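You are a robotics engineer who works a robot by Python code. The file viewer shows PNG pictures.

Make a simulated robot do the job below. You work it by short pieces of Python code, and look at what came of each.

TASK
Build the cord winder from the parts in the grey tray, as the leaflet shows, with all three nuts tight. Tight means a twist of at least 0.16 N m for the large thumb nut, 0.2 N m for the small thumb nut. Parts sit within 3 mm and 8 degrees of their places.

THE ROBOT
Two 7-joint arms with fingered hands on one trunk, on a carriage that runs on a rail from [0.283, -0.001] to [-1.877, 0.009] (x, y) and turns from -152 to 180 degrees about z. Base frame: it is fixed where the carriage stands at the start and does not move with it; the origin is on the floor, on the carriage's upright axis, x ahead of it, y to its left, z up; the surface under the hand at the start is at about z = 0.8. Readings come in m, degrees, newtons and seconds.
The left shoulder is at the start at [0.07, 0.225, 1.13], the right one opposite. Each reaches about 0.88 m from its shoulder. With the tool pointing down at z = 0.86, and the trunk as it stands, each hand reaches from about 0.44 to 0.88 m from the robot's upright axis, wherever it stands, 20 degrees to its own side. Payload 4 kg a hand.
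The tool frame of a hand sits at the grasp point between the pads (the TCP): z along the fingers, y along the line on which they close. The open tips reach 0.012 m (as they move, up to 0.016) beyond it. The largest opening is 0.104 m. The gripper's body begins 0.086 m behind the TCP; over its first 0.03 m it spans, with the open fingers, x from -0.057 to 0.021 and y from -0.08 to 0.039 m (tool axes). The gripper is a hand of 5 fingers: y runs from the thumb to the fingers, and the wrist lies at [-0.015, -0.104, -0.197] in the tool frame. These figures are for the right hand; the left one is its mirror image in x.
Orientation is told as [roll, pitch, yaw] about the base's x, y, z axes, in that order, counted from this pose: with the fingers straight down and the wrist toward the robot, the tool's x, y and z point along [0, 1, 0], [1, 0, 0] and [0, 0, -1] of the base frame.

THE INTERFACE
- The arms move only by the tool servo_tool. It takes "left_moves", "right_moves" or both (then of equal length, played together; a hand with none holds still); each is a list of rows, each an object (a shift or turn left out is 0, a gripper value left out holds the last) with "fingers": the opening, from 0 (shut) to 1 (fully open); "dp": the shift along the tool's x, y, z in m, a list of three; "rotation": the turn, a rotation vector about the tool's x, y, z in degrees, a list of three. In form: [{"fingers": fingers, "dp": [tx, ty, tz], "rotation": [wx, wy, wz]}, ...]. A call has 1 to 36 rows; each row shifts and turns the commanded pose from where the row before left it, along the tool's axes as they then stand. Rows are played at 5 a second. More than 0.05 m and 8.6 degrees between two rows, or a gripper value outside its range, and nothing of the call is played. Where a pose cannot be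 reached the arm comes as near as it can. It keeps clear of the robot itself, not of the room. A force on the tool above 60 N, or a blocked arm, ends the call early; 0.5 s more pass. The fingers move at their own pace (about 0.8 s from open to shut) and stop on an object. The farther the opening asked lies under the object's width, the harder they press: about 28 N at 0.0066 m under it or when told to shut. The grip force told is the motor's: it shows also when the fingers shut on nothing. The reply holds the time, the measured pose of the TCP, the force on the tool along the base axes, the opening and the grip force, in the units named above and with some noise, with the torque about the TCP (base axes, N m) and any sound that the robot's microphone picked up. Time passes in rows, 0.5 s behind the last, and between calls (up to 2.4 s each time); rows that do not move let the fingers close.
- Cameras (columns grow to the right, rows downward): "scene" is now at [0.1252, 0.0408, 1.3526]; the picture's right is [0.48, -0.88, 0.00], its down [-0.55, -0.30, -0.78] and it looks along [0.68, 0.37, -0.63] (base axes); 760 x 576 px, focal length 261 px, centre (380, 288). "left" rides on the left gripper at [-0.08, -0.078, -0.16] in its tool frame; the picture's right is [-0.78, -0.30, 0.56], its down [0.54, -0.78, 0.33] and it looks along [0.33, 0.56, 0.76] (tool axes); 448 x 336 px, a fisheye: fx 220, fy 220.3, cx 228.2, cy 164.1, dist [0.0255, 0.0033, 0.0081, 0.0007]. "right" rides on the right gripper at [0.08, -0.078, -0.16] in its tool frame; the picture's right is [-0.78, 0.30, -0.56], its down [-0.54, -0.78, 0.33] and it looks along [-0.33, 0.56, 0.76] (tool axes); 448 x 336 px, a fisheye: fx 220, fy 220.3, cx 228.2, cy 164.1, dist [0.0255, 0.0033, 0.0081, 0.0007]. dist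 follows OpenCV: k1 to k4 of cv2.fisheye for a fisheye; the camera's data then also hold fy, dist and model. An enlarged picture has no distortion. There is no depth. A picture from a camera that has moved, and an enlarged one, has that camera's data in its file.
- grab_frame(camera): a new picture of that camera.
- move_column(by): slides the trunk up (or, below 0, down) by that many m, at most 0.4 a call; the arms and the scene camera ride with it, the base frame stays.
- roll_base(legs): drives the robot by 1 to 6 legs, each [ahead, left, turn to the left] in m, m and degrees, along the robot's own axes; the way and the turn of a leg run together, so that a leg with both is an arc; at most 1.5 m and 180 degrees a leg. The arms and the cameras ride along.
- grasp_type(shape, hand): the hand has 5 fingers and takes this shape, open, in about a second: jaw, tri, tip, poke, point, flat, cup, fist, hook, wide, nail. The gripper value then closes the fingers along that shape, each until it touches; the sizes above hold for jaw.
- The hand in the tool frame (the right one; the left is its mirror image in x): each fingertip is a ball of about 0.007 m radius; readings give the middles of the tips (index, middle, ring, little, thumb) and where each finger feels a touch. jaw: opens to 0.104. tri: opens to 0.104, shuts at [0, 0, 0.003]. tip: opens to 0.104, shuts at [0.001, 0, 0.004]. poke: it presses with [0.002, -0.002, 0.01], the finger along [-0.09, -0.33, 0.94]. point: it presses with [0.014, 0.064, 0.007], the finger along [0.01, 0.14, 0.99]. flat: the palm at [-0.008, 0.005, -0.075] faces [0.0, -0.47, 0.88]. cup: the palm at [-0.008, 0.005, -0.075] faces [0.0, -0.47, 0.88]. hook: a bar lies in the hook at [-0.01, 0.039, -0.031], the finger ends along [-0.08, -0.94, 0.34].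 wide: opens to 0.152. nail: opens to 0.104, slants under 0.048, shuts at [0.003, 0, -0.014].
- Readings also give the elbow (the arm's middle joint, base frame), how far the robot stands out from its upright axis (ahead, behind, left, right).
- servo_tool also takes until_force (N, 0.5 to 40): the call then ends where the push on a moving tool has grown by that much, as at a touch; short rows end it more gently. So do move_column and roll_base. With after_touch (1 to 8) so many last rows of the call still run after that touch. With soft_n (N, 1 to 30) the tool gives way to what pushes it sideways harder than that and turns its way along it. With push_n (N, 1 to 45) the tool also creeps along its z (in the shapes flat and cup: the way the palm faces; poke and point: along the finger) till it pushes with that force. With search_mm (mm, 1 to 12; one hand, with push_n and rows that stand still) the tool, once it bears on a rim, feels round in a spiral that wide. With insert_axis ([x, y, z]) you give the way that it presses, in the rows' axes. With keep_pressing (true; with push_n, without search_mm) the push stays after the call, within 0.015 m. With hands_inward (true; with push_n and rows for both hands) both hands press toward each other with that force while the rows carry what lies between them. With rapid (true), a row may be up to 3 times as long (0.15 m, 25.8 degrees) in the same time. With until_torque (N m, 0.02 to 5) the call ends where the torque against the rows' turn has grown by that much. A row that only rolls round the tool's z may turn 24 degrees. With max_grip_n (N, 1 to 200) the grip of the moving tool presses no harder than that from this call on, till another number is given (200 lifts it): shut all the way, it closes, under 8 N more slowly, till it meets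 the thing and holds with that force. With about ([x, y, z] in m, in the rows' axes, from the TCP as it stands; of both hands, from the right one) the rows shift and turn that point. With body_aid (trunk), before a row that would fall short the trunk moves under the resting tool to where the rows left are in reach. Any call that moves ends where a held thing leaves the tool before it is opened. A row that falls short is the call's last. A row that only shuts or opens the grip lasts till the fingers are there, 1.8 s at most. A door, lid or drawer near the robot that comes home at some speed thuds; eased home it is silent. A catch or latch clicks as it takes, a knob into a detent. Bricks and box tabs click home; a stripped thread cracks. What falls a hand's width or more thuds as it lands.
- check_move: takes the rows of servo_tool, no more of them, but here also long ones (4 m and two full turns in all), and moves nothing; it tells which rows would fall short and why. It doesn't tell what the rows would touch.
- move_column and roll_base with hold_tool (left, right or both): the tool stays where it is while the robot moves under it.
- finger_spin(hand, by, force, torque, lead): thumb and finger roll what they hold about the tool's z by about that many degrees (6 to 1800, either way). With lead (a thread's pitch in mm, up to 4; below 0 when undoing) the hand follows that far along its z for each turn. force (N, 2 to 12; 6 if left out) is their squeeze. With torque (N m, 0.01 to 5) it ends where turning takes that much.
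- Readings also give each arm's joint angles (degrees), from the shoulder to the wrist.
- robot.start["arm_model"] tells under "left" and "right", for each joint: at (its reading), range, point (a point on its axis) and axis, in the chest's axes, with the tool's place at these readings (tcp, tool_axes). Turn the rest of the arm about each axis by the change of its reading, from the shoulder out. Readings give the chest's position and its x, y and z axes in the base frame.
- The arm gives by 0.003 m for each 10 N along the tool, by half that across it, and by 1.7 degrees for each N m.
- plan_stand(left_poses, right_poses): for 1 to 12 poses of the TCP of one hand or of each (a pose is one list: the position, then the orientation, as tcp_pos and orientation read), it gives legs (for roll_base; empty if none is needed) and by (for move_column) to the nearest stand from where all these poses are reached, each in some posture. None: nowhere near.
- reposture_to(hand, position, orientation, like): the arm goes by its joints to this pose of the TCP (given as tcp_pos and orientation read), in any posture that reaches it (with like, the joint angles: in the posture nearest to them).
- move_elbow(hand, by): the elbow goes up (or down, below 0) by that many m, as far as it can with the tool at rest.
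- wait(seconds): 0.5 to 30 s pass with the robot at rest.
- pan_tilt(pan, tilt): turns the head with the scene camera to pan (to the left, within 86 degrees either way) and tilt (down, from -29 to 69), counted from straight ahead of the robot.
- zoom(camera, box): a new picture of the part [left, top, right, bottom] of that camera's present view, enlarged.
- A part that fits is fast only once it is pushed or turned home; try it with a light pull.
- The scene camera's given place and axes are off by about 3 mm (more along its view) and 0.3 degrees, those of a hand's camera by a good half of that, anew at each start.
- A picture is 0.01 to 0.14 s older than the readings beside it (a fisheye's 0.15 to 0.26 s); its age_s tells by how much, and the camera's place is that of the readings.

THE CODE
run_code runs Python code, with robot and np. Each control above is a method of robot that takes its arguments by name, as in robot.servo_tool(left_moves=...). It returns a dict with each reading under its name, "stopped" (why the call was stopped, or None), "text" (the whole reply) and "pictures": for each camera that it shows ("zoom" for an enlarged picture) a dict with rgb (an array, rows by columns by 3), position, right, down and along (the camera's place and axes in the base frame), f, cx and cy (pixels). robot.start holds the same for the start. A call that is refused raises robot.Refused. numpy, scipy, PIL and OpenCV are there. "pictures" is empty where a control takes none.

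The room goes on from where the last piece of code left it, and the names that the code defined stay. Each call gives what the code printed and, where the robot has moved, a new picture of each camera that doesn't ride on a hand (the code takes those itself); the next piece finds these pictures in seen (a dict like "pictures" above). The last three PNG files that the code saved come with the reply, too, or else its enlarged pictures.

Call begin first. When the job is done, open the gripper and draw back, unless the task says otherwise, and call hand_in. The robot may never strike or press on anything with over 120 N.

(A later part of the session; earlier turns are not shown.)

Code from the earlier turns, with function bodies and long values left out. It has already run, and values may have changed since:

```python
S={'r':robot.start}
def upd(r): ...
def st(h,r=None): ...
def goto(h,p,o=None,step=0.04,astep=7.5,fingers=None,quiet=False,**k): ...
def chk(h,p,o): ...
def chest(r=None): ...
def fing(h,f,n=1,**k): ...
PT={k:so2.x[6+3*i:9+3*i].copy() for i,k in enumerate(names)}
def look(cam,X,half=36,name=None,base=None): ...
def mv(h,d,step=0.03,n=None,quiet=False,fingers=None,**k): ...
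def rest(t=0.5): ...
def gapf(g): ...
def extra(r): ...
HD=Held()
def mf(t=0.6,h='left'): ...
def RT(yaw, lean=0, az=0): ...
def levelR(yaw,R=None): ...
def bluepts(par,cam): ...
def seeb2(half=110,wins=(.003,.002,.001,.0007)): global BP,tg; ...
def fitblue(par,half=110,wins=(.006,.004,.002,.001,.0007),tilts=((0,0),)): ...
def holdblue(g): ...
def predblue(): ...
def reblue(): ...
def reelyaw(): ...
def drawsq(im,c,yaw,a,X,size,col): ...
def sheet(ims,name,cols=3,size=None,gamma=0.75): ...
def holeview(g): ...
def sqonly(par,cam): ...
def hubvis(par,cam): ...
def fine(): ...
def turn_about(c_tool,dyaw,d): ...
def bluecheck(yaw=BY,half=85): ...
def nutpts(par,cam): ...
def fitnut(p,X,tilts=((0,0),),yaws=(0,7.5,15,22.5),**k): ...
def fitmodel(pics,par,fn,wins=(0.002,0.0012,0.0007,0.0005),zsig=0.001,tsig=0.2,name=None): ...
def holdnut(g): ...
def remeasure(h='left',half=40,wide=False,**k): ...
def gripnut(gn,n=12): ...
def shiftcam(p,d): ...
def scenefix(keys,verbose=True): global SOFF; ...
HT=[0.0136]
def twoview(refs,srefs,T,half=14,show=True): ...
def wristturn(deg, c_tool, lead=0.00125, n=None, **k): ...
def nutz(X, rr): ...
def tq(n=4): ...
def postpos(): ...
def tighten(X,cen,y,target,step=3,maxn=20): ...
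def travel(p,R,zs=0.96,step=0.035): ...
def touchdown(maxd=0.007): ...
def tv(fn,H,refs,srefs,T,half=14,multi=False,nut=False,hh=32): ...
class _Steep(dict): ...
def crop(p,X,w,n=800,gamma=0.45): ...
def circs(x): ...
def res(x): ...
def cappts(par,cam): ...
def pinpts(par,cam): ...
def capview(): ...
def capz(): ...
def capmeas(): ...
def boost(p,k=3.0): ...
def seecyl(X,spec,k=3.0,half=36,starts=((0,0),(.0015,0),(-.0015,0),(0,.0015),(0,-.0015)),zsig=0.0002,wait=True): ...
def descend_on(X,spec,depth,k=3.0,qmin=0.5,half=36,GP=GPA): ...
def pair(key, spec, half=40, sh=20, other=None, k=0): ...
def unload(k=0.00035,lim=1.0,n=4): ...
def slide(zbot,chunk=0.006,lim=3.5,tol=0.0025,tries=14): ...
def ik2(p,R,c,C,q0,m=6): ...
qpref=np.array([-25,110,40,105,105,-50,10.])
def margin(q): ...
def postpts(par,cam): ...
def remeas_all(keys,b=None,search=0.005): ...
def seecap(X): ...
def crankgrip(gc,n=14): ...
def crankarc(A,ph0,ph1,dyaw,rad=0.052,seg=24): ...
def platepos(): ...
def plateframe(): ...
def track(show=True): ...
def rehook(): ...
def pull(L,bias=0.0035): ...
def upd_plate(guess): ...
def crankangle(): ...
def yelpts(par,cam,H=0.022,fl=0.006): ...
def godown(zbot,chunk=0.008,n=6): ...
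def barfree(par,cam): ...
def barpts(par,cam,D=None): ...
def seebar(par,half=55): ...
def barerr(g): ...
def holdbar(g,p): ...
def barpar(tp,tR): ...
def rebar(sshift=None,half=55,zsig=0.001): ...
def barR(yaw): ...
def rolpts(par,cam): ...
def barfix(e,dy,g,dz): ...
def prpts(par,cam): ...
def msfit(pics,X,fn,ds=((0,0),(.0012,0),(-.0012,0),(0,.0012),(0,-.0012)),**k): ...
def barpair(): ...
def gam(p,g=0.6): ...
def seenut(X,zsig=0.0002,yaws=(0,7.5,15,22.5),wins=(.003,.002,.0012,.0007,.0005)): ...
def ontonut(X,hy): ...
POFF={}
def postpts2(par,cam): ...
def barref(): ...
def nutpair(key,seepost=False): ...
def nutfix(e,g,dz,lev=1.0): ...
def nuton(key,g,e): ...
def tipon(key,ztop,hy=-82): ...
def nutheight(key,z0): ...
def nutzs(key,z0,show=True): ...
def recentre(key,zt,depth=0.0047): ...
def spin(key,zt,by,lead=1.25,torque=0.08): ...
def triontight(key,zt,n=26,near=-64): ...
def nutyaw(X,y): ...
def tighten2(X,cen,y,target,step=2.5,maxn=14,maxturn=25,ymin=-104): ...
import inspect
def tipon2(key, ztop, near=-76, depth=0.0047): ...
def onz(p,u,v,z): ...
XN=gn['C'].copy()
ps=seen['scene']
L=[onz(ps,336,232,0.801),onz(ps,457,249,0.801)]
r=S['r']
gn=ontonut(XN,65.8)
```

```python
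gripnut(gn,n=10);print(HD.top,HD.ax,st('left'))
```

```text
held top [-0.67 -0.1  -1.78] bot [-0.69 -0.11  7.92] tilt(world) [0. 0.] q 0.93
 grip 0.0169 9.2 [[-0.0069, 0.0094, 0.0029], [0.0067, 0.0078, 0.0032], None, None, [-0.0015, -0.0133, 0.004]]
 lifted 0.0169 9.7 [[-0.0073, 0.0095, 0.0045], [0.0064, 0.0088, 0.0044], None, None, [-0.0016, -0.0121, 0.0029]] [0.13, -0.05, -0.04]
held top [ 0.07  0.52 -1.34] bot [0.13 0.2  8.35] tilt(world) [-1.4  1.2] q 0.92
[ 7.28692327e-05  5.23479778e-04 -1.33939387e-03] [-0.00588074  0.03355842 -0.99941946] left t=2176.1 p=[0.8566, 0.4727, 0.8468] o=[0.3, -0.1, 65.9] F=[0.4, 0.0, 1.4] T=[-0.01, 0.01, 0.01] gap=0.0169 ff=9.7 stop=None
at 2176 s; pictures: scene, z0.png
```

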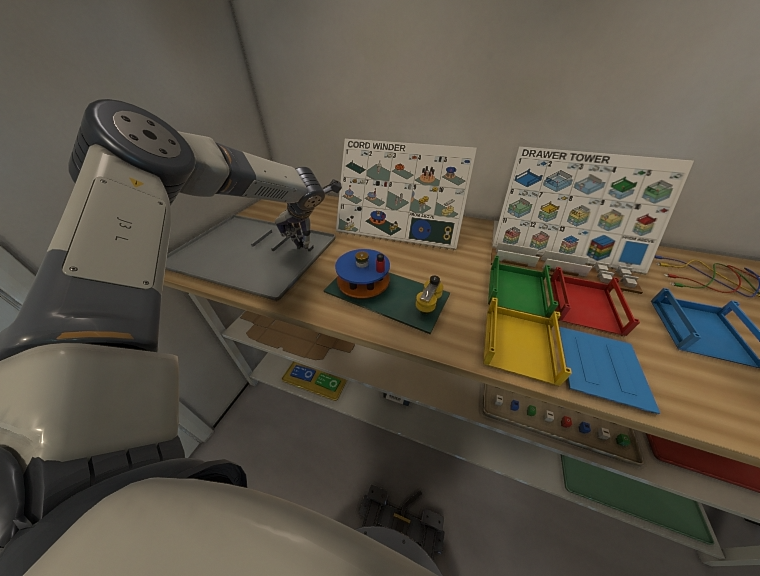

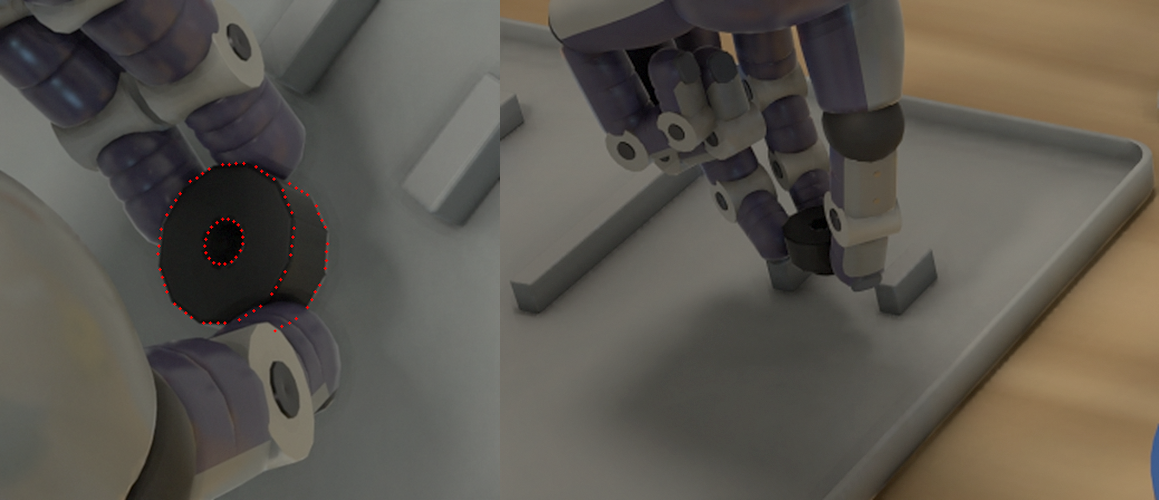

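```python
mv('left',[0,0,0.138],step=0.02)
for p_,y in [([0.85,0.46,0.985],36),([0.83,0.40,0.985],5),([0.80,0.30,0.985],-20),([0.78,0.20,0.985],-35)]:
    r=goto('left',p_,RT(y),step=0.03,quiet=True);print(y,r['left_tcp_pos'],r['left_orientation'],r['left_elbow'],r['left_joint angles'],r['left_finger_gap'],r['stopped'])
    assert r['left_elbow'][2]>1.0 and not r['stopped']
for i in range(2):
    r=upd(robot.roll_base(legs=[[0,0,-10]],hold_tool='left'));print(st('left'),r['left_elbow'],r['left_joint angles'],r['robot x, y, heading'])
upd(robot.pan_tilt(pan=33,tilt=42));print(S['r']['chest position'])
```

```text
left t=2178.1 p=[0.8562, 0.4747, 0.9842] o=[0.3, 0.0, 65.9] F=[-0.2, -0.2, 0.3] T=[0.01, 0.01, 0.0] gap=0.0169 ff=10.1 stop=None
36 [0.8491, 0.459, 0.9863] [0.1, -0.3, 35.5] [0.4379, 0.4618, 1.2164] [-43.8, 129.6, 33.6, 74.3, 90.0, -59.2, 58.3] 0.0169 None
5 [0.8322, 0.3994, 0.984] [-0.6, 0.0, 5.2] [0.4126, 0.4851, 1.1903] [-41.9, 122.5, 39.7, 82.1, 98.2, -52.8, 28.6] 0.0169 None
-20 [0.7986, 0.3009, 0.9843] [0.2, 0.1, -19.7] [0.4187, 0.4816, 1.1873] [-42.8, 122.3, 45.3, 91.9, 106.0, -50.7, 11.3] 0.0155 None
-35 [0.7792, 0.2012, 0.9863] [-0.2, 0.2, -35.4] [0.4448, 0.4585, 1.2] [-47.1, 128.5, 51.8, 95.8, 112.1, -48.8, 4.8] 0.0162 None
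left t=2185.8 p=[0.7803, 0.2025, 0.9873] o=[-0.1, -0.1, -35.2] F=[-0.4, -0.6, 0.2] T=[0.01, 0.01, -0.03] gap=0.0168 ff=10.0 stop=None [0.4546, 0.4781, 1.1636] [-35.3, 112.0, 44.7, 103.6, 103.7, -55.9, 8.9] [0.1648, 0.0, -14.1]
left t=2187.9 p=[0.7797, 0.2036, 0.9869] o=[0.0, -0.2, -35.2] F=[-0.7, -0.1, 0.1] T=[0.03, 0.0, -0.02] gap=0.0169 ff=10.0 stop=None [0.4802, 0.4772, 1.0702] [-21.2, 91.0, 43.3, 109.6, 91.9, -73.8, 10.4] [0.1676, -0.0014, -24.0]
[0.1665, -0.001, 1.0561]
at 2189 s; pictures: scene
```

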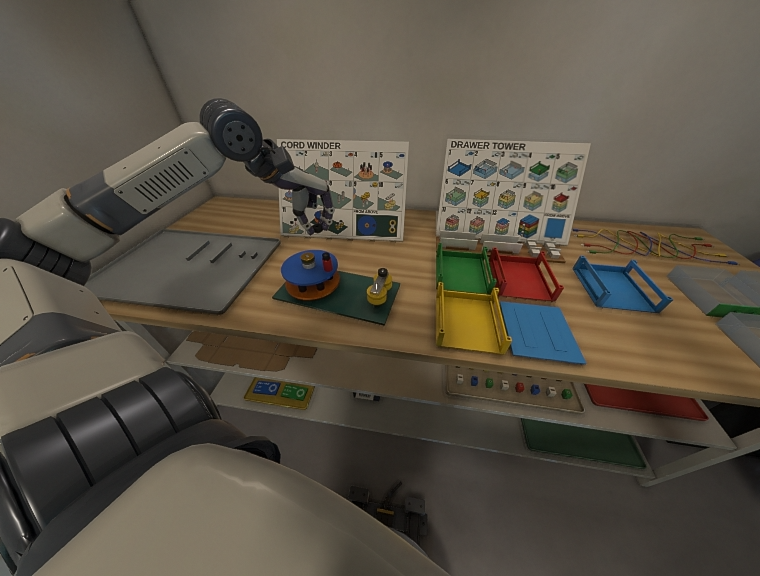

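```python
g=remeasure(wide=True);HD.bot=HD.top-HD.ax*HT[0];R=levelR(-52)
travel(PT['post2']+[0,0,0.03]-R@HD.bot,R,zs=0.985)
g,e=nutpair('post2',True);print(POFF)
```

```text
held top [-0.82 -0.14 -1.33] bot [-1.04 -0.2   8.37] tilt(world) [-1.   0.8] q 0.92
 travel [0.734, 0.0655, 0.925] [1.1, -0.6, -51.9] [-33.5, 107.6, 38.2, 120.7, 92.8, -49.3, 17.2] elbow [0.5259, 0.4363, 1.144]
 bar [-0.7 -0.5 -0. ] [-10.3  -9.4] 0.63 0.87 d [-0.5 -0.7  0. ]
 post vs hole [-0.2 -0.4 -0.3] 0.91
 nut top [-0.7 -0.  -1.2] tilt [0.1 0.6] yaw -46.4 q 0.9 err [ -0.4   0.1 -32.2] top over bar 60.7
{'post1': array([ 0.0242624 , -0.00336507,  0.01588134]), 'post2': array([-0.02437935,  0.0036289 ,  0.0158089 ])}
at 2192 s; pictures: scene, z2.png, z0.png, z1.png
```

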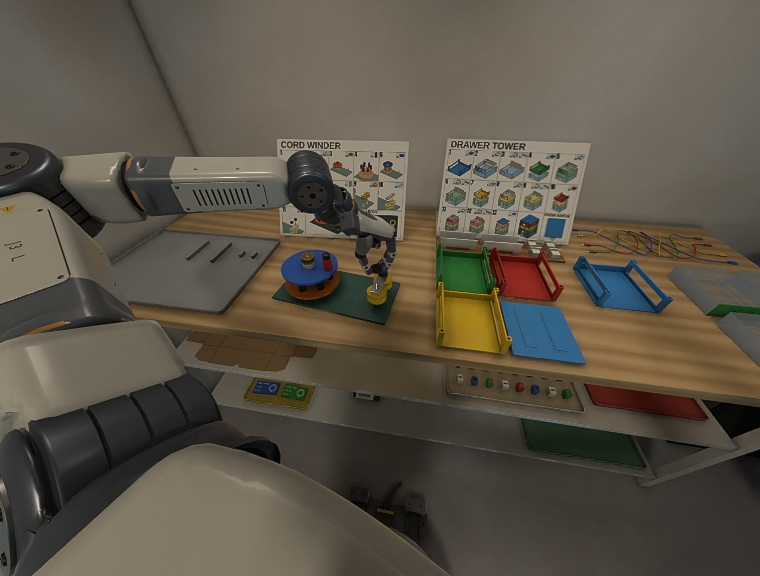

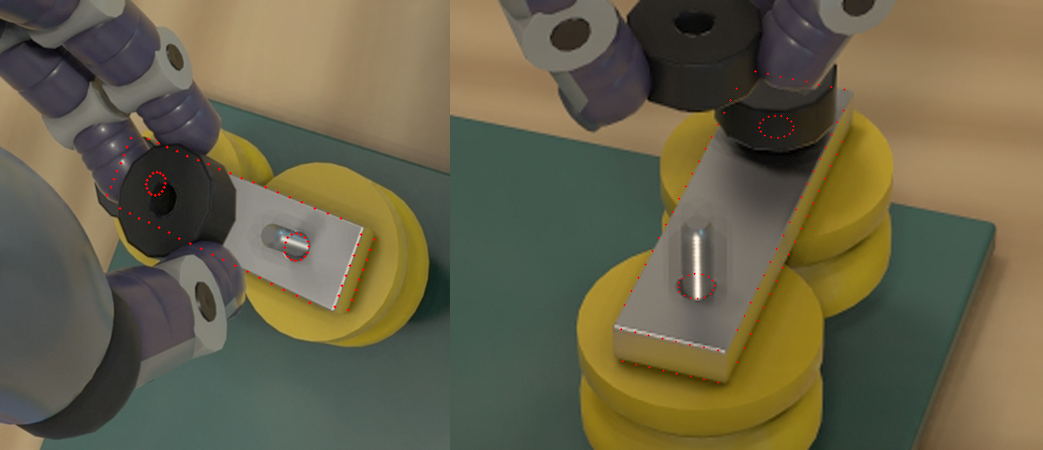

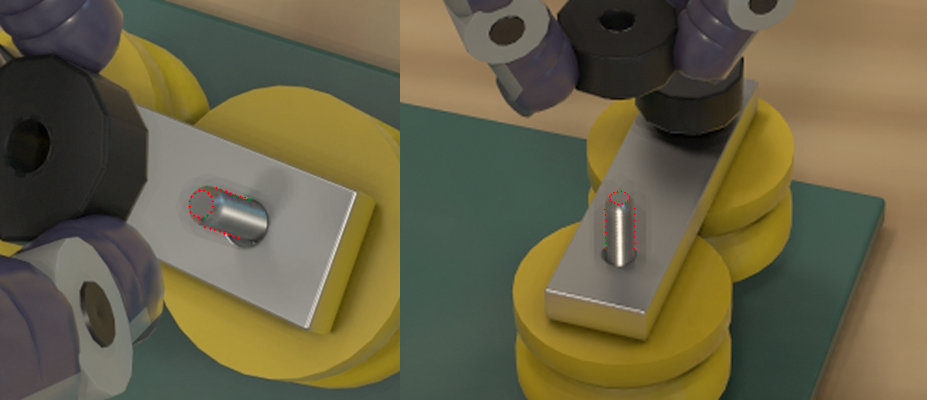

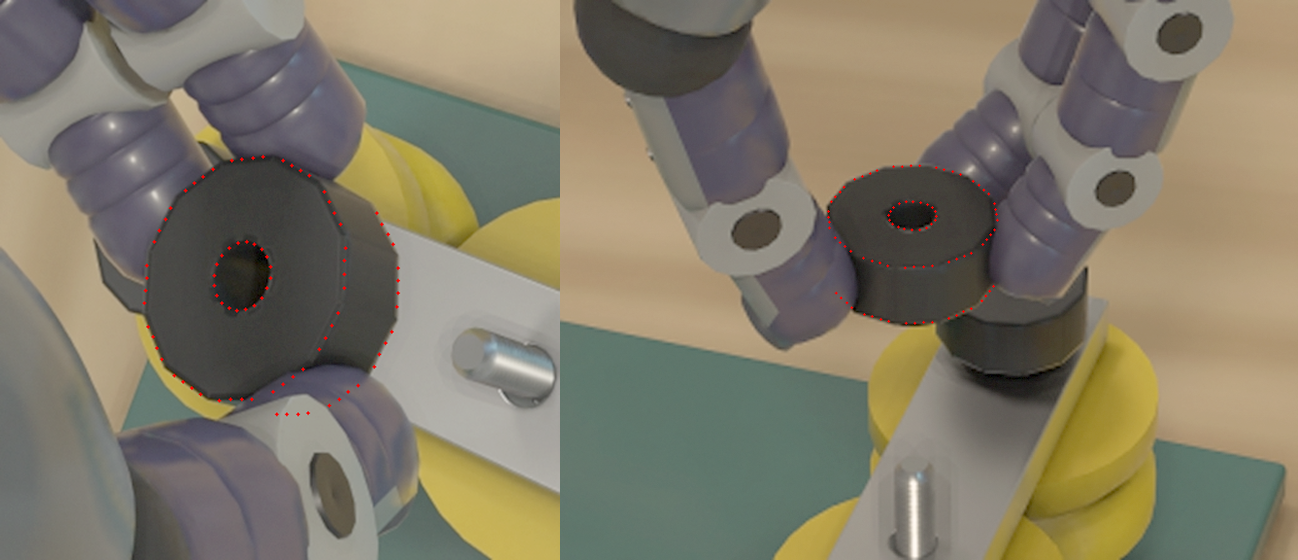

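```python
nutfix(e,g,e[2]+0.003);g,e=nutpair('post2');print(st('left'))
```

```text
bar [-0.4  0.   0. ] [-10.   -9.5] 0.62 0.71 d [-0.  -0.2  0. ]
 nut top [-0.3  0.4 -0.6] tilt [0.4 0.8] yaw -46.4 q 0.89 err [-0.5 -0.3 -3.9] top over bar 32.4
left t=2194.1 p=[0.734, 0.0658, 0.8986] o=[1.6, -0.7, -51.9] F=[-0.4, 0.5, 0.1] T=[0.0, 0.0, 0.01] gap=0.0169 ff=9.8 stop=None
at 2194 s; pictures: scene, z2.png, z1.png
```

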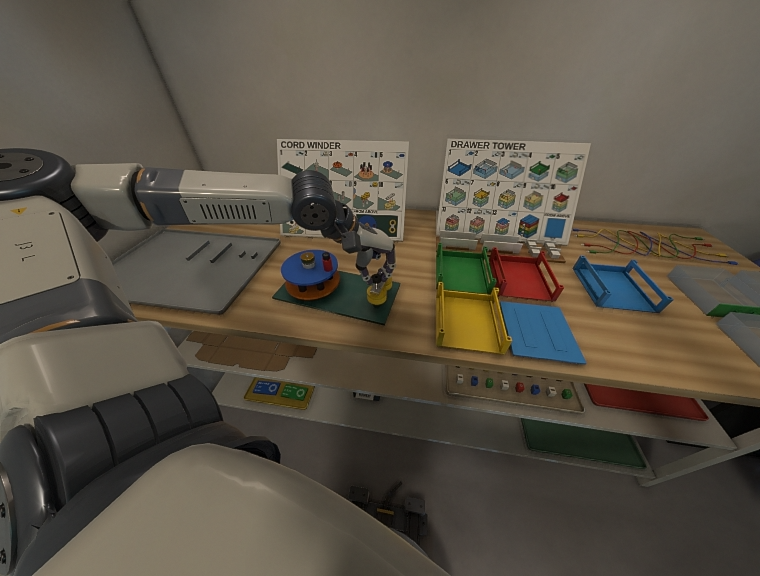

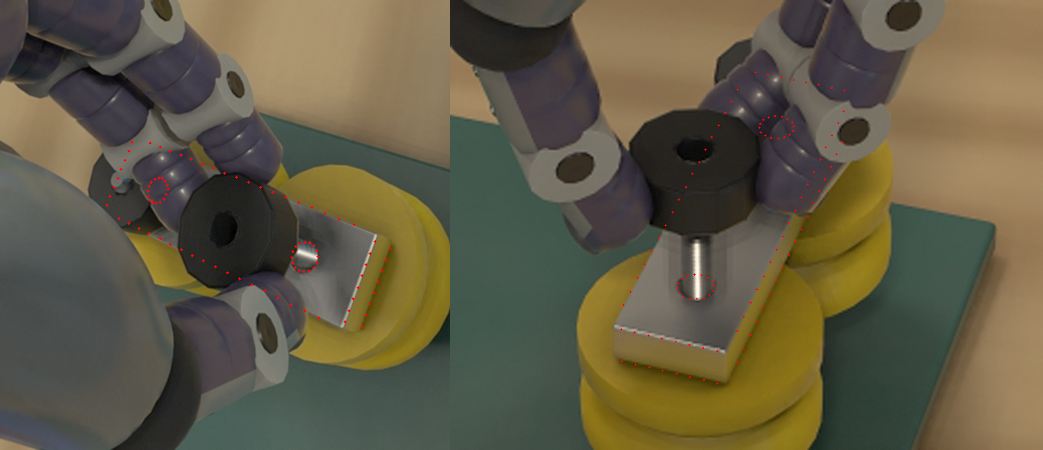

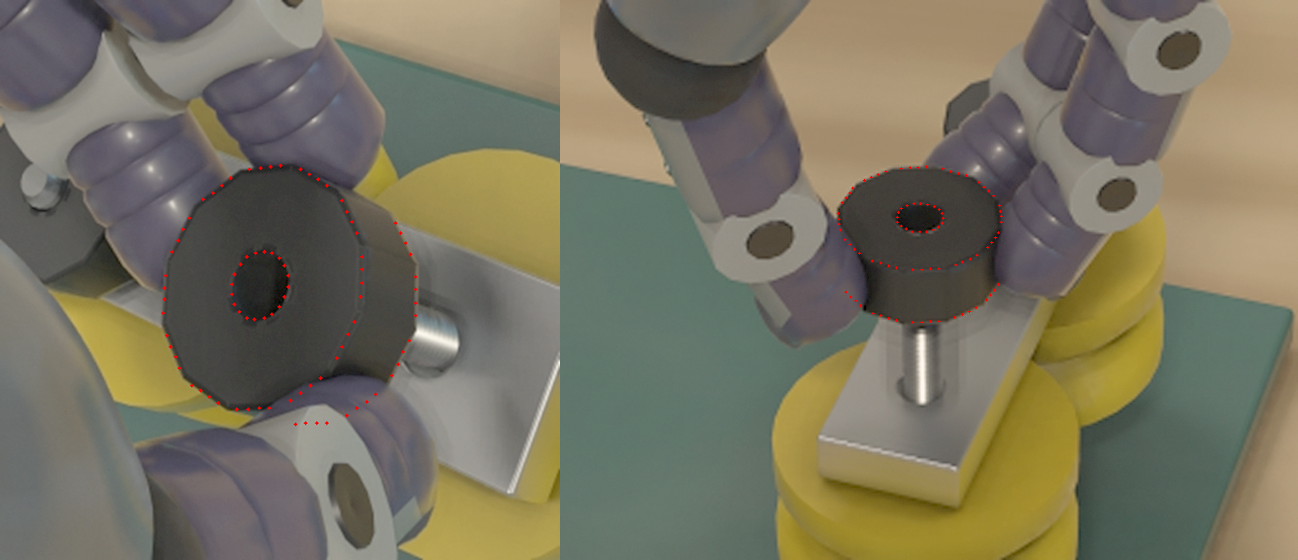

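```python
mv('left',[e[0],e[1],0],quiet=True);g,e=nutpair('post2')
assert np.hypot(*e[:2])<0.0012
r=mv('left',[e[0]*.5,e[1]*.5,e[2]-0.013],step=0.0008,until_force=2.5);print(mf(),S['r'].get('left_touch'));g,e=nutpair('post2')
```

```text
bar [-0.7 -0.4  0. ] [ -9.9 -10.8] 0.6 0.69 d [-0.3 -0.   0. ]
 nut top [-1.  -0.4 -1.9] tilt [0.6 0.4] yaw -46.1 q 0.88 err [ 1.2 -0.3 -4.9] top over bar 33.4
Traceback (most recent call last):
  File "code243", line 3, in <module>
    assert np.hypot(*e[:2])<0.0012
           ^^^^^^^^^^^^^^^^^^^^^^^
AssertionError
at 2195 s; pictures: scene, z2.png, z1.png
```

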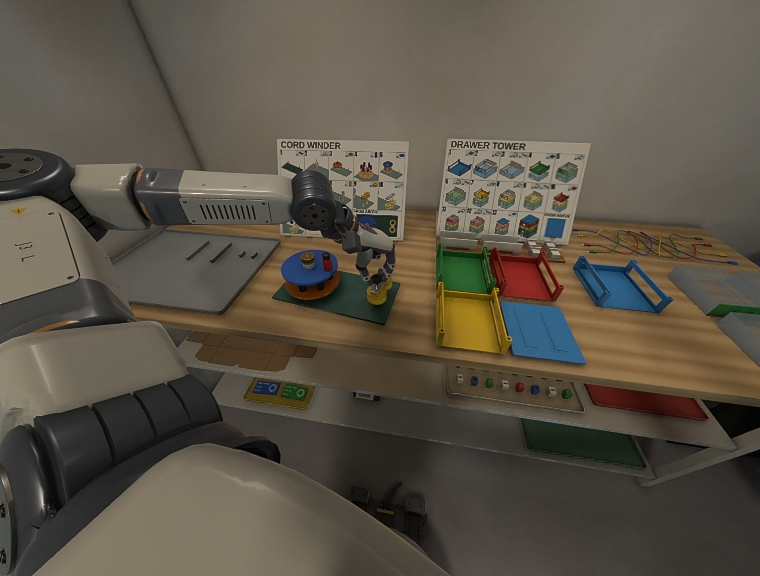

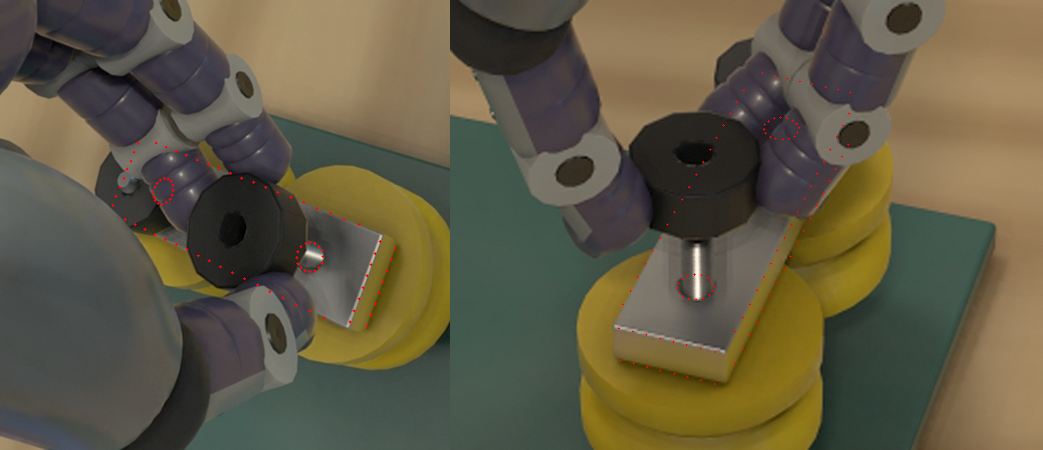

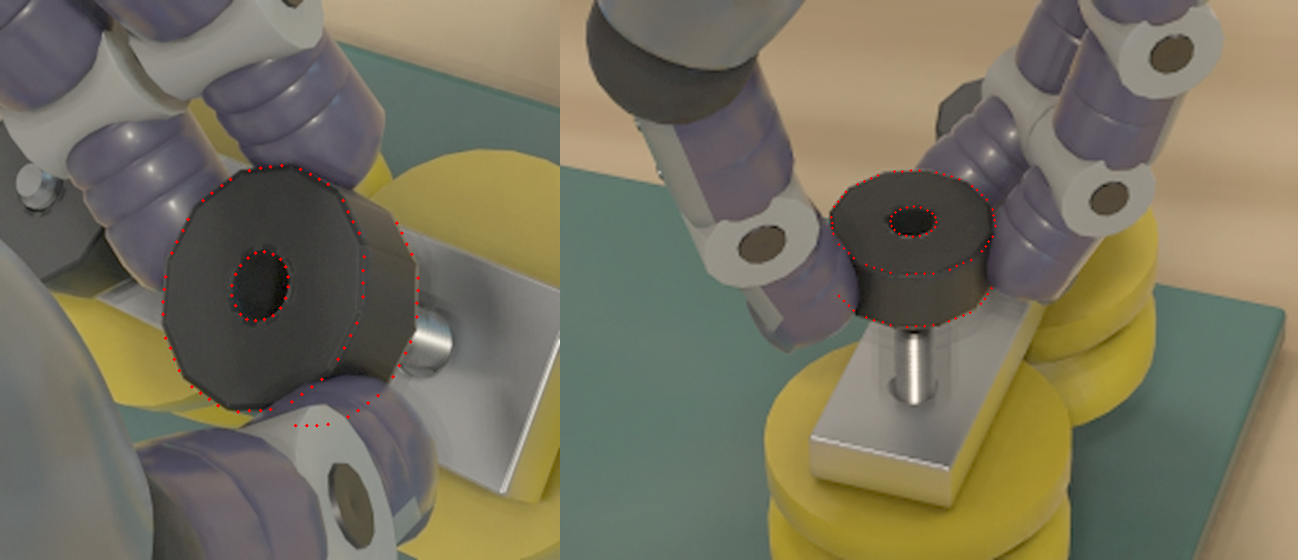

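```python
mv('left',[0.0006,-0.0002,0],quiet=True);rest()
r=mv('left',[0,0,-0.0175],step=0.0008,until_force=2.5);print(mf(),S['r'].get('left_touch'));g,e=nutpair('post2')
```

```text
left t=2200.7 p=[0.7347, 0.0656, 0.883] o=[1.6, -0.7, -51.9] F=[0.6, -0.5, 0.4] T=[0.01, 0.03, -0.01] gap=0.0171 ff=8.1 stop=stopped in row 21 (left hand): the force on the tool changed by as much as was asked; the commanded pose now lies on the row's line, as far along as the tool got
[-0.77 -0.49  0.68] [[-0.0086, 0.0097, 0.0034], [0.0063, 0.008, 0.0034], None, None, [-0.0026, -0.0115, 0.0029]]
 bar [ 0.5  0.2 -0. ] [-9.3 -9.9] 0.62 0.66 d [0.2 0.1 0. ]
 nut top [-0.4  0.  -1. ] tilt [-2.1  0.7] yaw -47.7 q 0.84 err [ 0.3  0.4 11.1] top over bar 17.4
at 2202 s; pictures: scene, z2.png, z1.png
```

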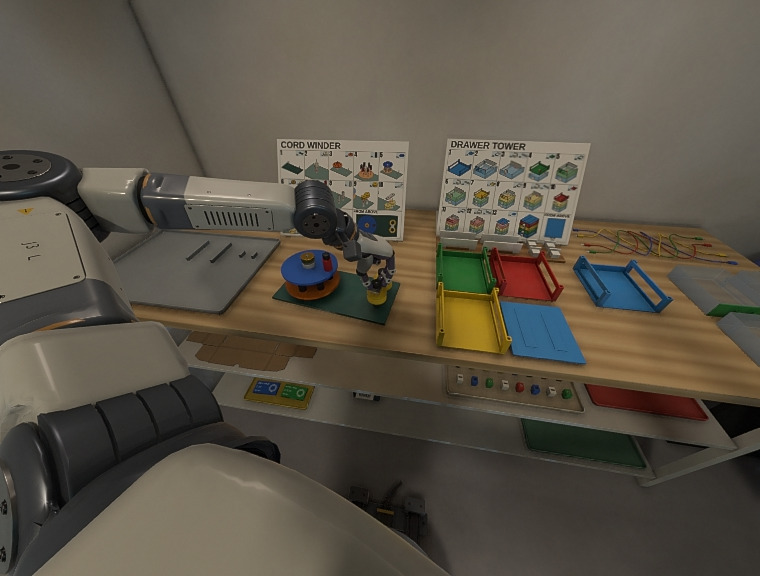

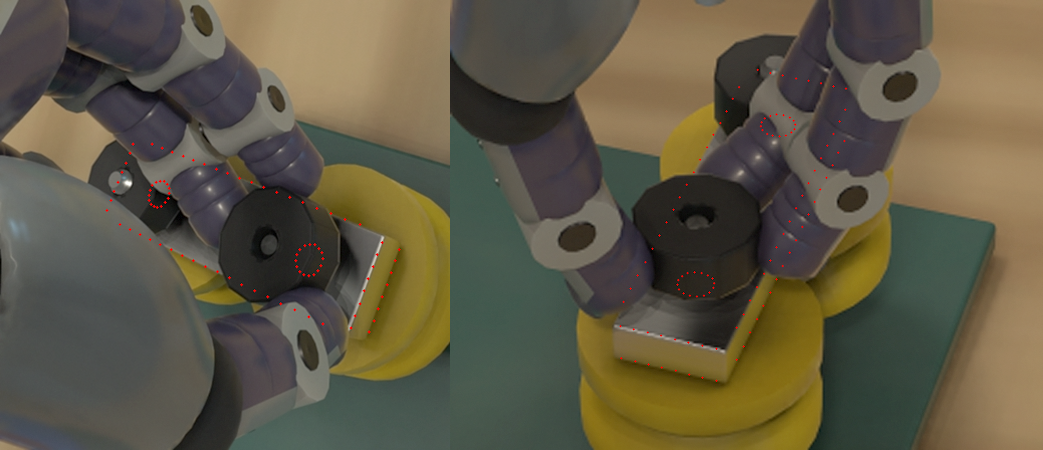

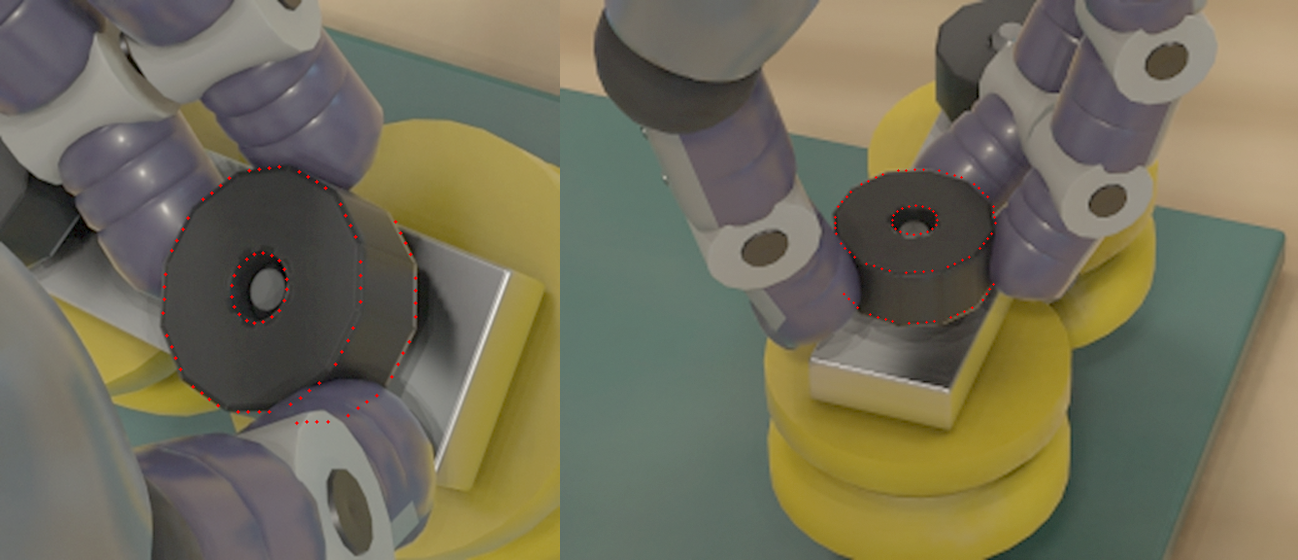

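```python
mv('left',[0,0,-0.0011],quiet=True);print(mf())
cen=HD.top-HD.ax*0.005
for i in range(2):
    r=wristturn(24,cen,lead=0.00125,n=6);T,F=tq(2);print(st('left'),T.round(3),F.round(1),{k:v for k,v in extra(r).items() if 'mean' not in k})
    if np.hypot(*F[:2])>2: mv('left',np.r_[np.clip(F[:2]*0.00025,-.001,.001),0],quiet=True)
sheet([gam(look('left',PT['post2'],half=30)),gam(look('scene',PT['post2'],half=12))],'z1.png',size=560,gamma=.9)
```

```text
[-1.24 -0.24  2.07]
left t=2205.3 p=[0.7337, 0.0658, 0.8823] o=[1.8, -1.0, -75.8] F=[-2.9, -0.5, 2.6] T=[-0.02, 0.02, 0.04] gap=0.0169 ff=10.0 stop=None [0.    0.025 0.03 ] [-2.5 -0.5  2.1] {'left_touch': [[-0.007, 0.01, 0.0035], [0.0052, 0.0082, 0.0044], None, None, [-0.0019, -0.0114, 0.0031]]}
left t=2208.4 p=[0.7336, 0.0642, 0.8826] o=[1.3, -1.3, -100.2] F=[0.8, -1.5, 1.2] T=[-0.06, 0.04, -0.03] gap=0.0166 ff=7.1 stop=None [-0.025  0.025  0.   ] [-0.1 -0.9  0.5] {'left_touch': [[-0.0069, 0.0088, 0.0029], [0.006, 0.0086, 0.0045], None, None, [0.0003, -0.0123, 0.0027]]}
at 2208 s; pictures: scene, z1.png
```

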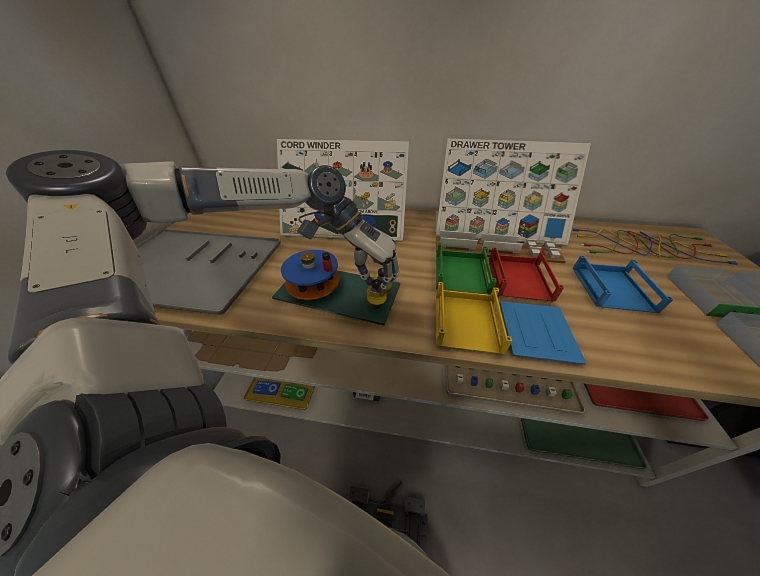

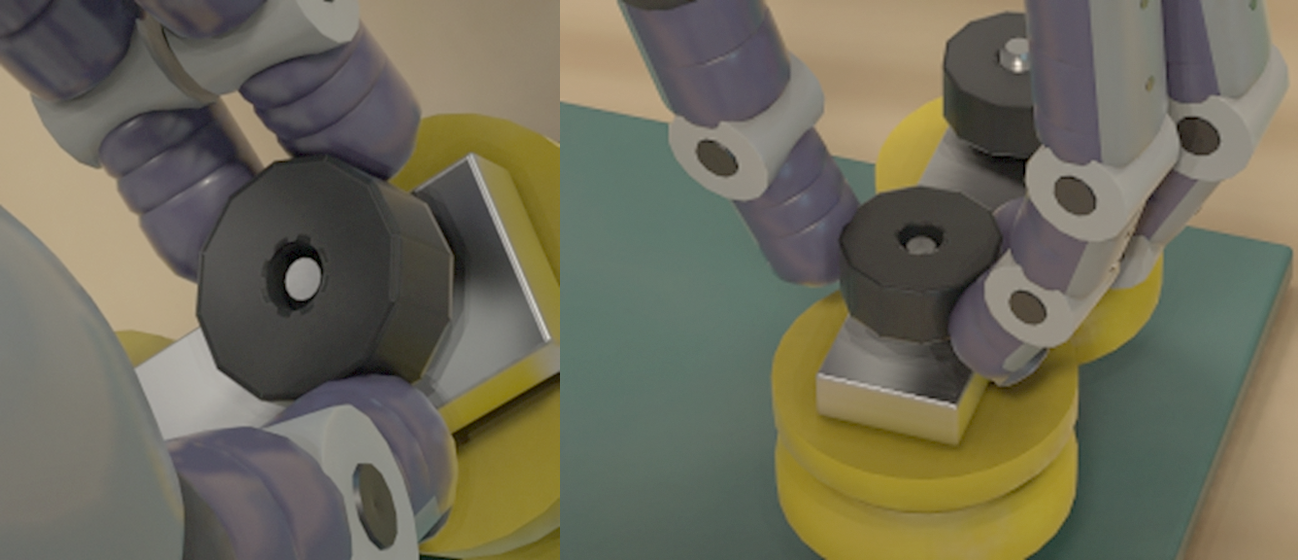

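```python
gn=tipon('post2',0.8838)
r=upd(robot.finger_spin(hand='left',by=360,force=6,torque=0.08,lead=1.25));print(st('left'),{k:v for k,v in extra(r).items() if 'mean' not in k})
zt=nutzs('post2',0.8826)
```

```text
open [-0.05  0.02  0.05]
 tips [-0.0006  0.0229  0.0045] [ 0.0009 -0.0246  0.0031]
  nut [0.7333 0.0647 0.8838] yaw 24.7 q 0.94 rel [ -0.7   1.8 -20.9]
  nut [0.7331 0.0647 0.8838] yaw 25.2 q 0.88 rel [ 0.3 -0.3  4.5]
  centre err [ 0.6 -1.5  4.8]
  nut [0.7333 0.0633 0.8838] yaw 24.9 q 0.9 rel [-0.6  0.6  3.7]
  centre err [-0.3 -0.5  4. ]
left t=2247.4 p=[0.7326, 0.065, 0.8816] o=[0.4, 0.3, -82.0] F=[-0.8, 0.7, 0.2] T=[0.0, -0.04, 0.01] gap=0.0275 ff=0.1 stop=None {'fingers rolled': 358.0, 'strokes': 11}
 nut top over bar 15.44 side 0.0 yaw 11.5 q 0.93 bar q 0.68 [0.4 0.3 0. ]
at 2247 s; pictures: scene, z1.png
```

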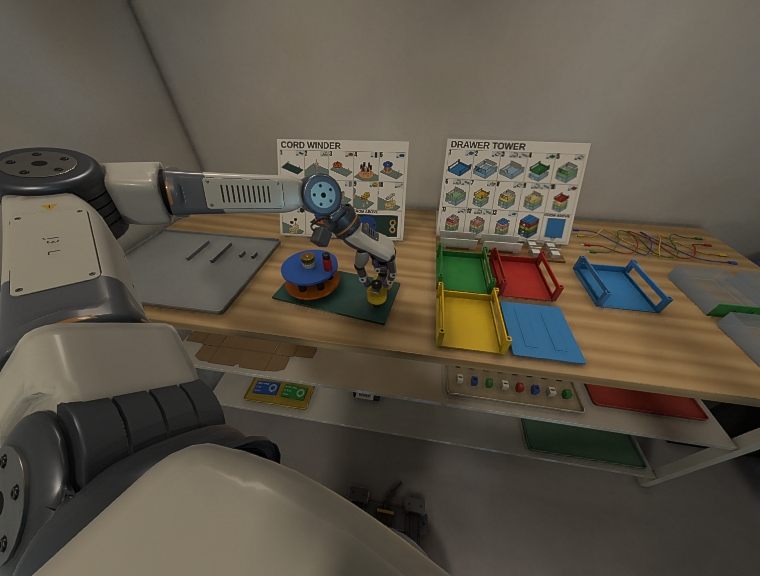

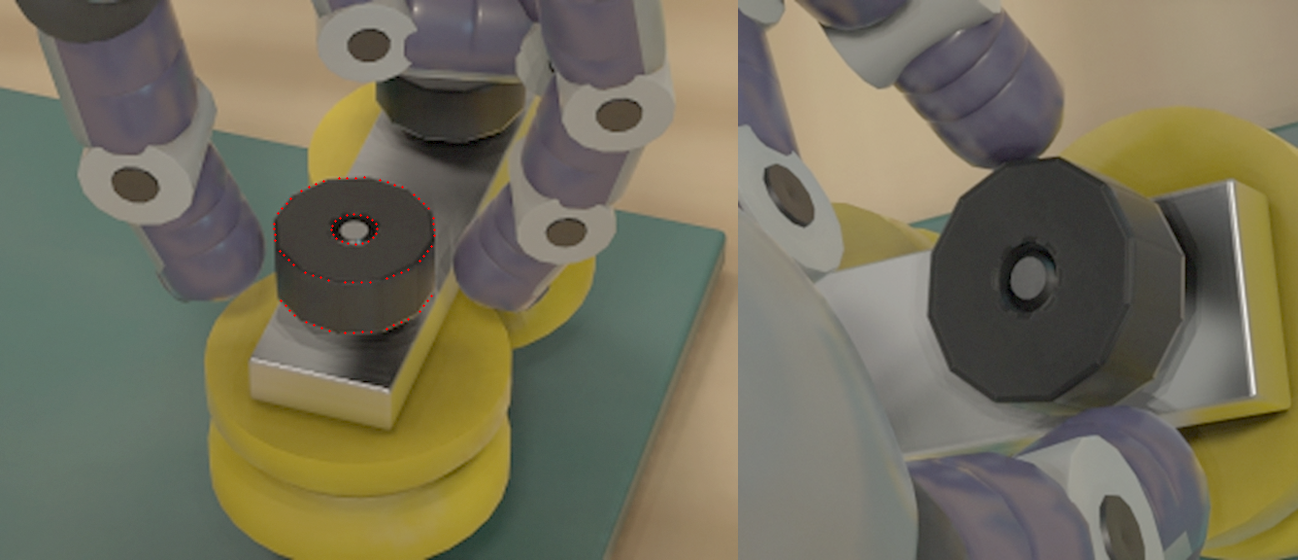

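```python
for i in range(4):
    zt,r=spin('post2',zt,360)
    if r['stopped']: break
```

```text
nut [0.7328 0.0642 0.882 ] yaw 14.2 q 0.86 rel [-0.1  0.6  3.3]
  recentre [ 0.1 -0.2 -0.9]
left t=2275.1 p=[0.7329, 0.064, 0.8801] o=[0.4, 0.3, -82.0] F=[0.7, 0.7, 0.0] T=[-0.04, 0.0, 0.01] gap=0.0249 ff=0.0 stop=None {'fingers rolled': 359.0, 'strokes': 12}
 nut top over bar 12.68 side 0.6 yaw 27.9 q 0.91 bar q 0.76 [ 2.  -0.1 -0. ]
  nut [0.7341 0.0643 0.8792] yaw 27.2 q 0.72 rel [1.  0.2 2.9]
  recentre [ 2.4 -0.5 -1.8]
left t=2301.2 p=[0.7349, 0.0632, 0.8763] o=[0.4, 0.3, -82.0] F=[-0.9, -0.1, 0.1] T=[0.04, 0.02, 0.0] gap=0.0237 ff=0.2 stop=None {'fingers rolled': 358.0, 'strokes': 11}
 nut top over bar 13.07 side 0.1 yaw 14.2 q 0.88 bar q 0.73 [0.3 0.1 0. ]
  nut [0.7328 0.0638 0.8796] yaw 14.4 q 0.91 rel [-2.9  1.6  6.3]
  recentre [-2.6 -0.   2.4]
left t=2333.8 p=[0.7344, 0.0634, 0.8815] o=[0.4, 0.0, -114.4] F=[0.5, 0.5, 0.2] T=[0.0, -0.03, -0.01] gap=0.0272 ff=0.1 stop=the twist at the wrist rose to the torque asked for {'fingers rolled': 206.0, 'strokes': 8}
 nut top over bar 13.09 side 0.0 yaw 29.4 q 0.94 bar q 0.62 [ 0.2  0.1 -0. ]
at 2334 s; pictures: scene, z1.png
```

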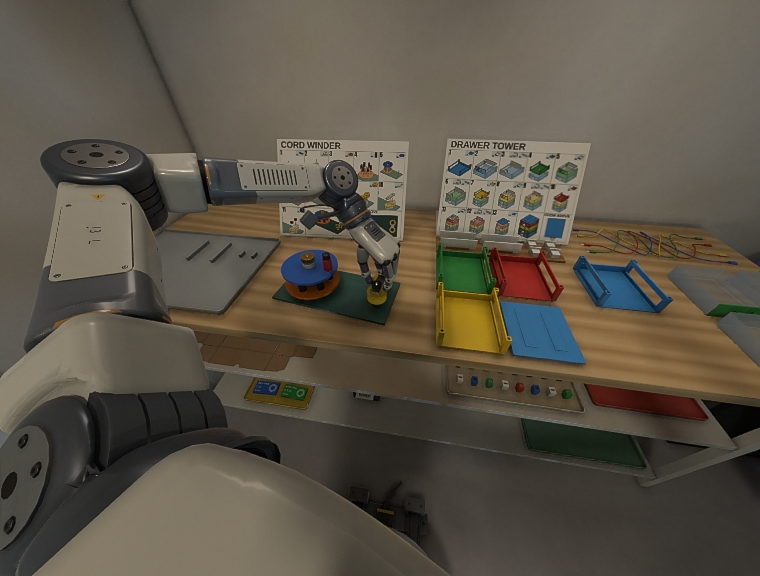

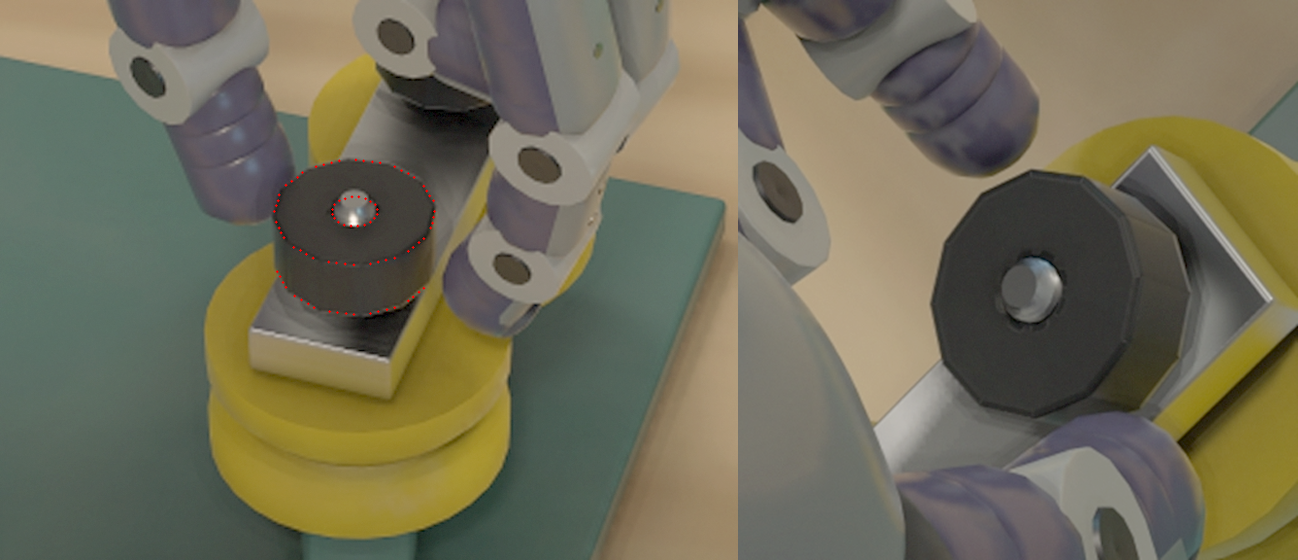

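```python
def tighten3(X,cen,y,target,step=3,maxn=14,ymin=-104):
    for i in range(maxn):
        r=wristturn(step,cen,n=2,lead=0.0015);T,F=tq(3)
        if S['r']['left_finger_gap']<0.012 or r['stopped']: print(' SLIP?',st('left'),r['stopped']);break
        if np.hypot(*F[:2])>2.2: mv('left',np.r_[np.clip(F[:2]*0.0002,-.0008,.0008),0],quiet=True);T,F=tq(3)
        y,g=nutyaw(X,y);snd=[f'{k}={v}' for k,v in extra(r).items() if 'touch' not in k and 'mean' not in k];t=np.array(S['r']['left_fingertips'])
        print(' hand',S['r']['left_orientation'][2],'nut',round(y,1),round(g['q'],2),'Tz',T[2].round(3),'F',F.round(1),'gap',S['r']['left_finger_gap'],'thumb x',t[4,0],snd)
        if T[2]>=target or snd or S['r']['left_orientation'][2]<ymin or S['r']['left_finger_gap']<0.012 or abs(t[4,0])>0.007: break
    return y,g
fing('left',gapf(0.033))
X2,cen,ny=triontight('post2',0.8796,n=18,near=-58)
ny,g=tighten3(X2,cen,ny,0.2,step=3.5,maxn=13)
sheet(g['ims']+[gam(look('scene',X2,half=12))],'z1.png',size=560,gamma=.9)
```

```text
nut [0.7334 0.0649 0.8796] yaw 29.6 q 0.84 rel [ -2.    1.2 -26.3]
 hand yaw -60.40276649901829
  nut [0.7332 0.0653 0.8796] yaw 29.5 q 0.97 rel [  1.1  -1.8 -12.3]
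  nut [0.7329 0.0644 0.8796] yaw 29.1 q 0.83 rel [0.9 0.2 4. ]
  nut [0.7332 0.0641 0.8796] yaw 28.8 q 0.89 rel [-0.2  0.2  4. ]
 grip 0.0144 17.8 [[-0.0072, 0.0086, 0.0037], [0.006, 0.0101, 0.0032], None, None, [0.0003, -0.0104, 0.0042]] zero [-0.01   0.003  0.003] (array([-0.00333333, -0.01333333,  0.03333333]), array([-0.97666667,  1.35      , -0.05      ]))
  nut [0.7333 0.0642 0.8796] yaw 29.3 q 0.81 rel [ 0.  -0.2  4.2]
 cen [0.2 0.5 3.1]
 hand -63.5 nut 28.7 0.82 Tz 0.077 F [-0.6  0.4  0.2] gap 0.0147 thumb x 0.0011 []
 hand -66.8 nut 28.4 0.78 Tz 0.123 F [-1.  -0.6 -0.1] gap 0.0147 thumb x 0.0 []
 hand -70.3 nut 23.2 0.76 Tz 0.153 F [-1.7 -0.4 -0.1] gap 0.0147 thumb x 0.0002 []
 hand -73.9 nut 16.3 0.81 Tz 0.103 F [-1.7  1.8 -0.2] gap 0.0151 thumb x 0.0008 []
 hand -77.5 nut 17.4 0.83 Tz 0.123 F [-0.4  0.1  0.2] gap 0.015 thumb x -0.0003 []
 hand -80.9 nut 18.7 0.8 Tz 0.16 F [-0.2  0.2  0.1] gap 0.0145 thumb x -0.0003 []
 hand -84.3 nut 12.3 0.82 Tz 0.16 F [-0.5  1.1  0.1] gap 0.0141 thumb x 0.0003 []
 hand -87.8 nut 11.6 0.77 Tz 0.183 F [-0.9 -0.1  0.1] gap 0.014 thumb x -0.0003 []
 hand -91.4 nut 6.8 0.75 Tz 0.183 F [-0.7 -0.  -0.1] gap 0.014 thumb x -0.0003 []
 hand -94.5 nut 3.1 0.74 Tz 0.17 F [-1.5 -0.1 -0. ] gap 0.014 thumb x -0.0003 []
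 hand -98.4 nut 0.1 0.75 Tz 0.203 F [-1.1  0.4  0. ] gap 0.0138 thumb x -0.0007 []
at 2388 s; pictures: scene, z1.png
```

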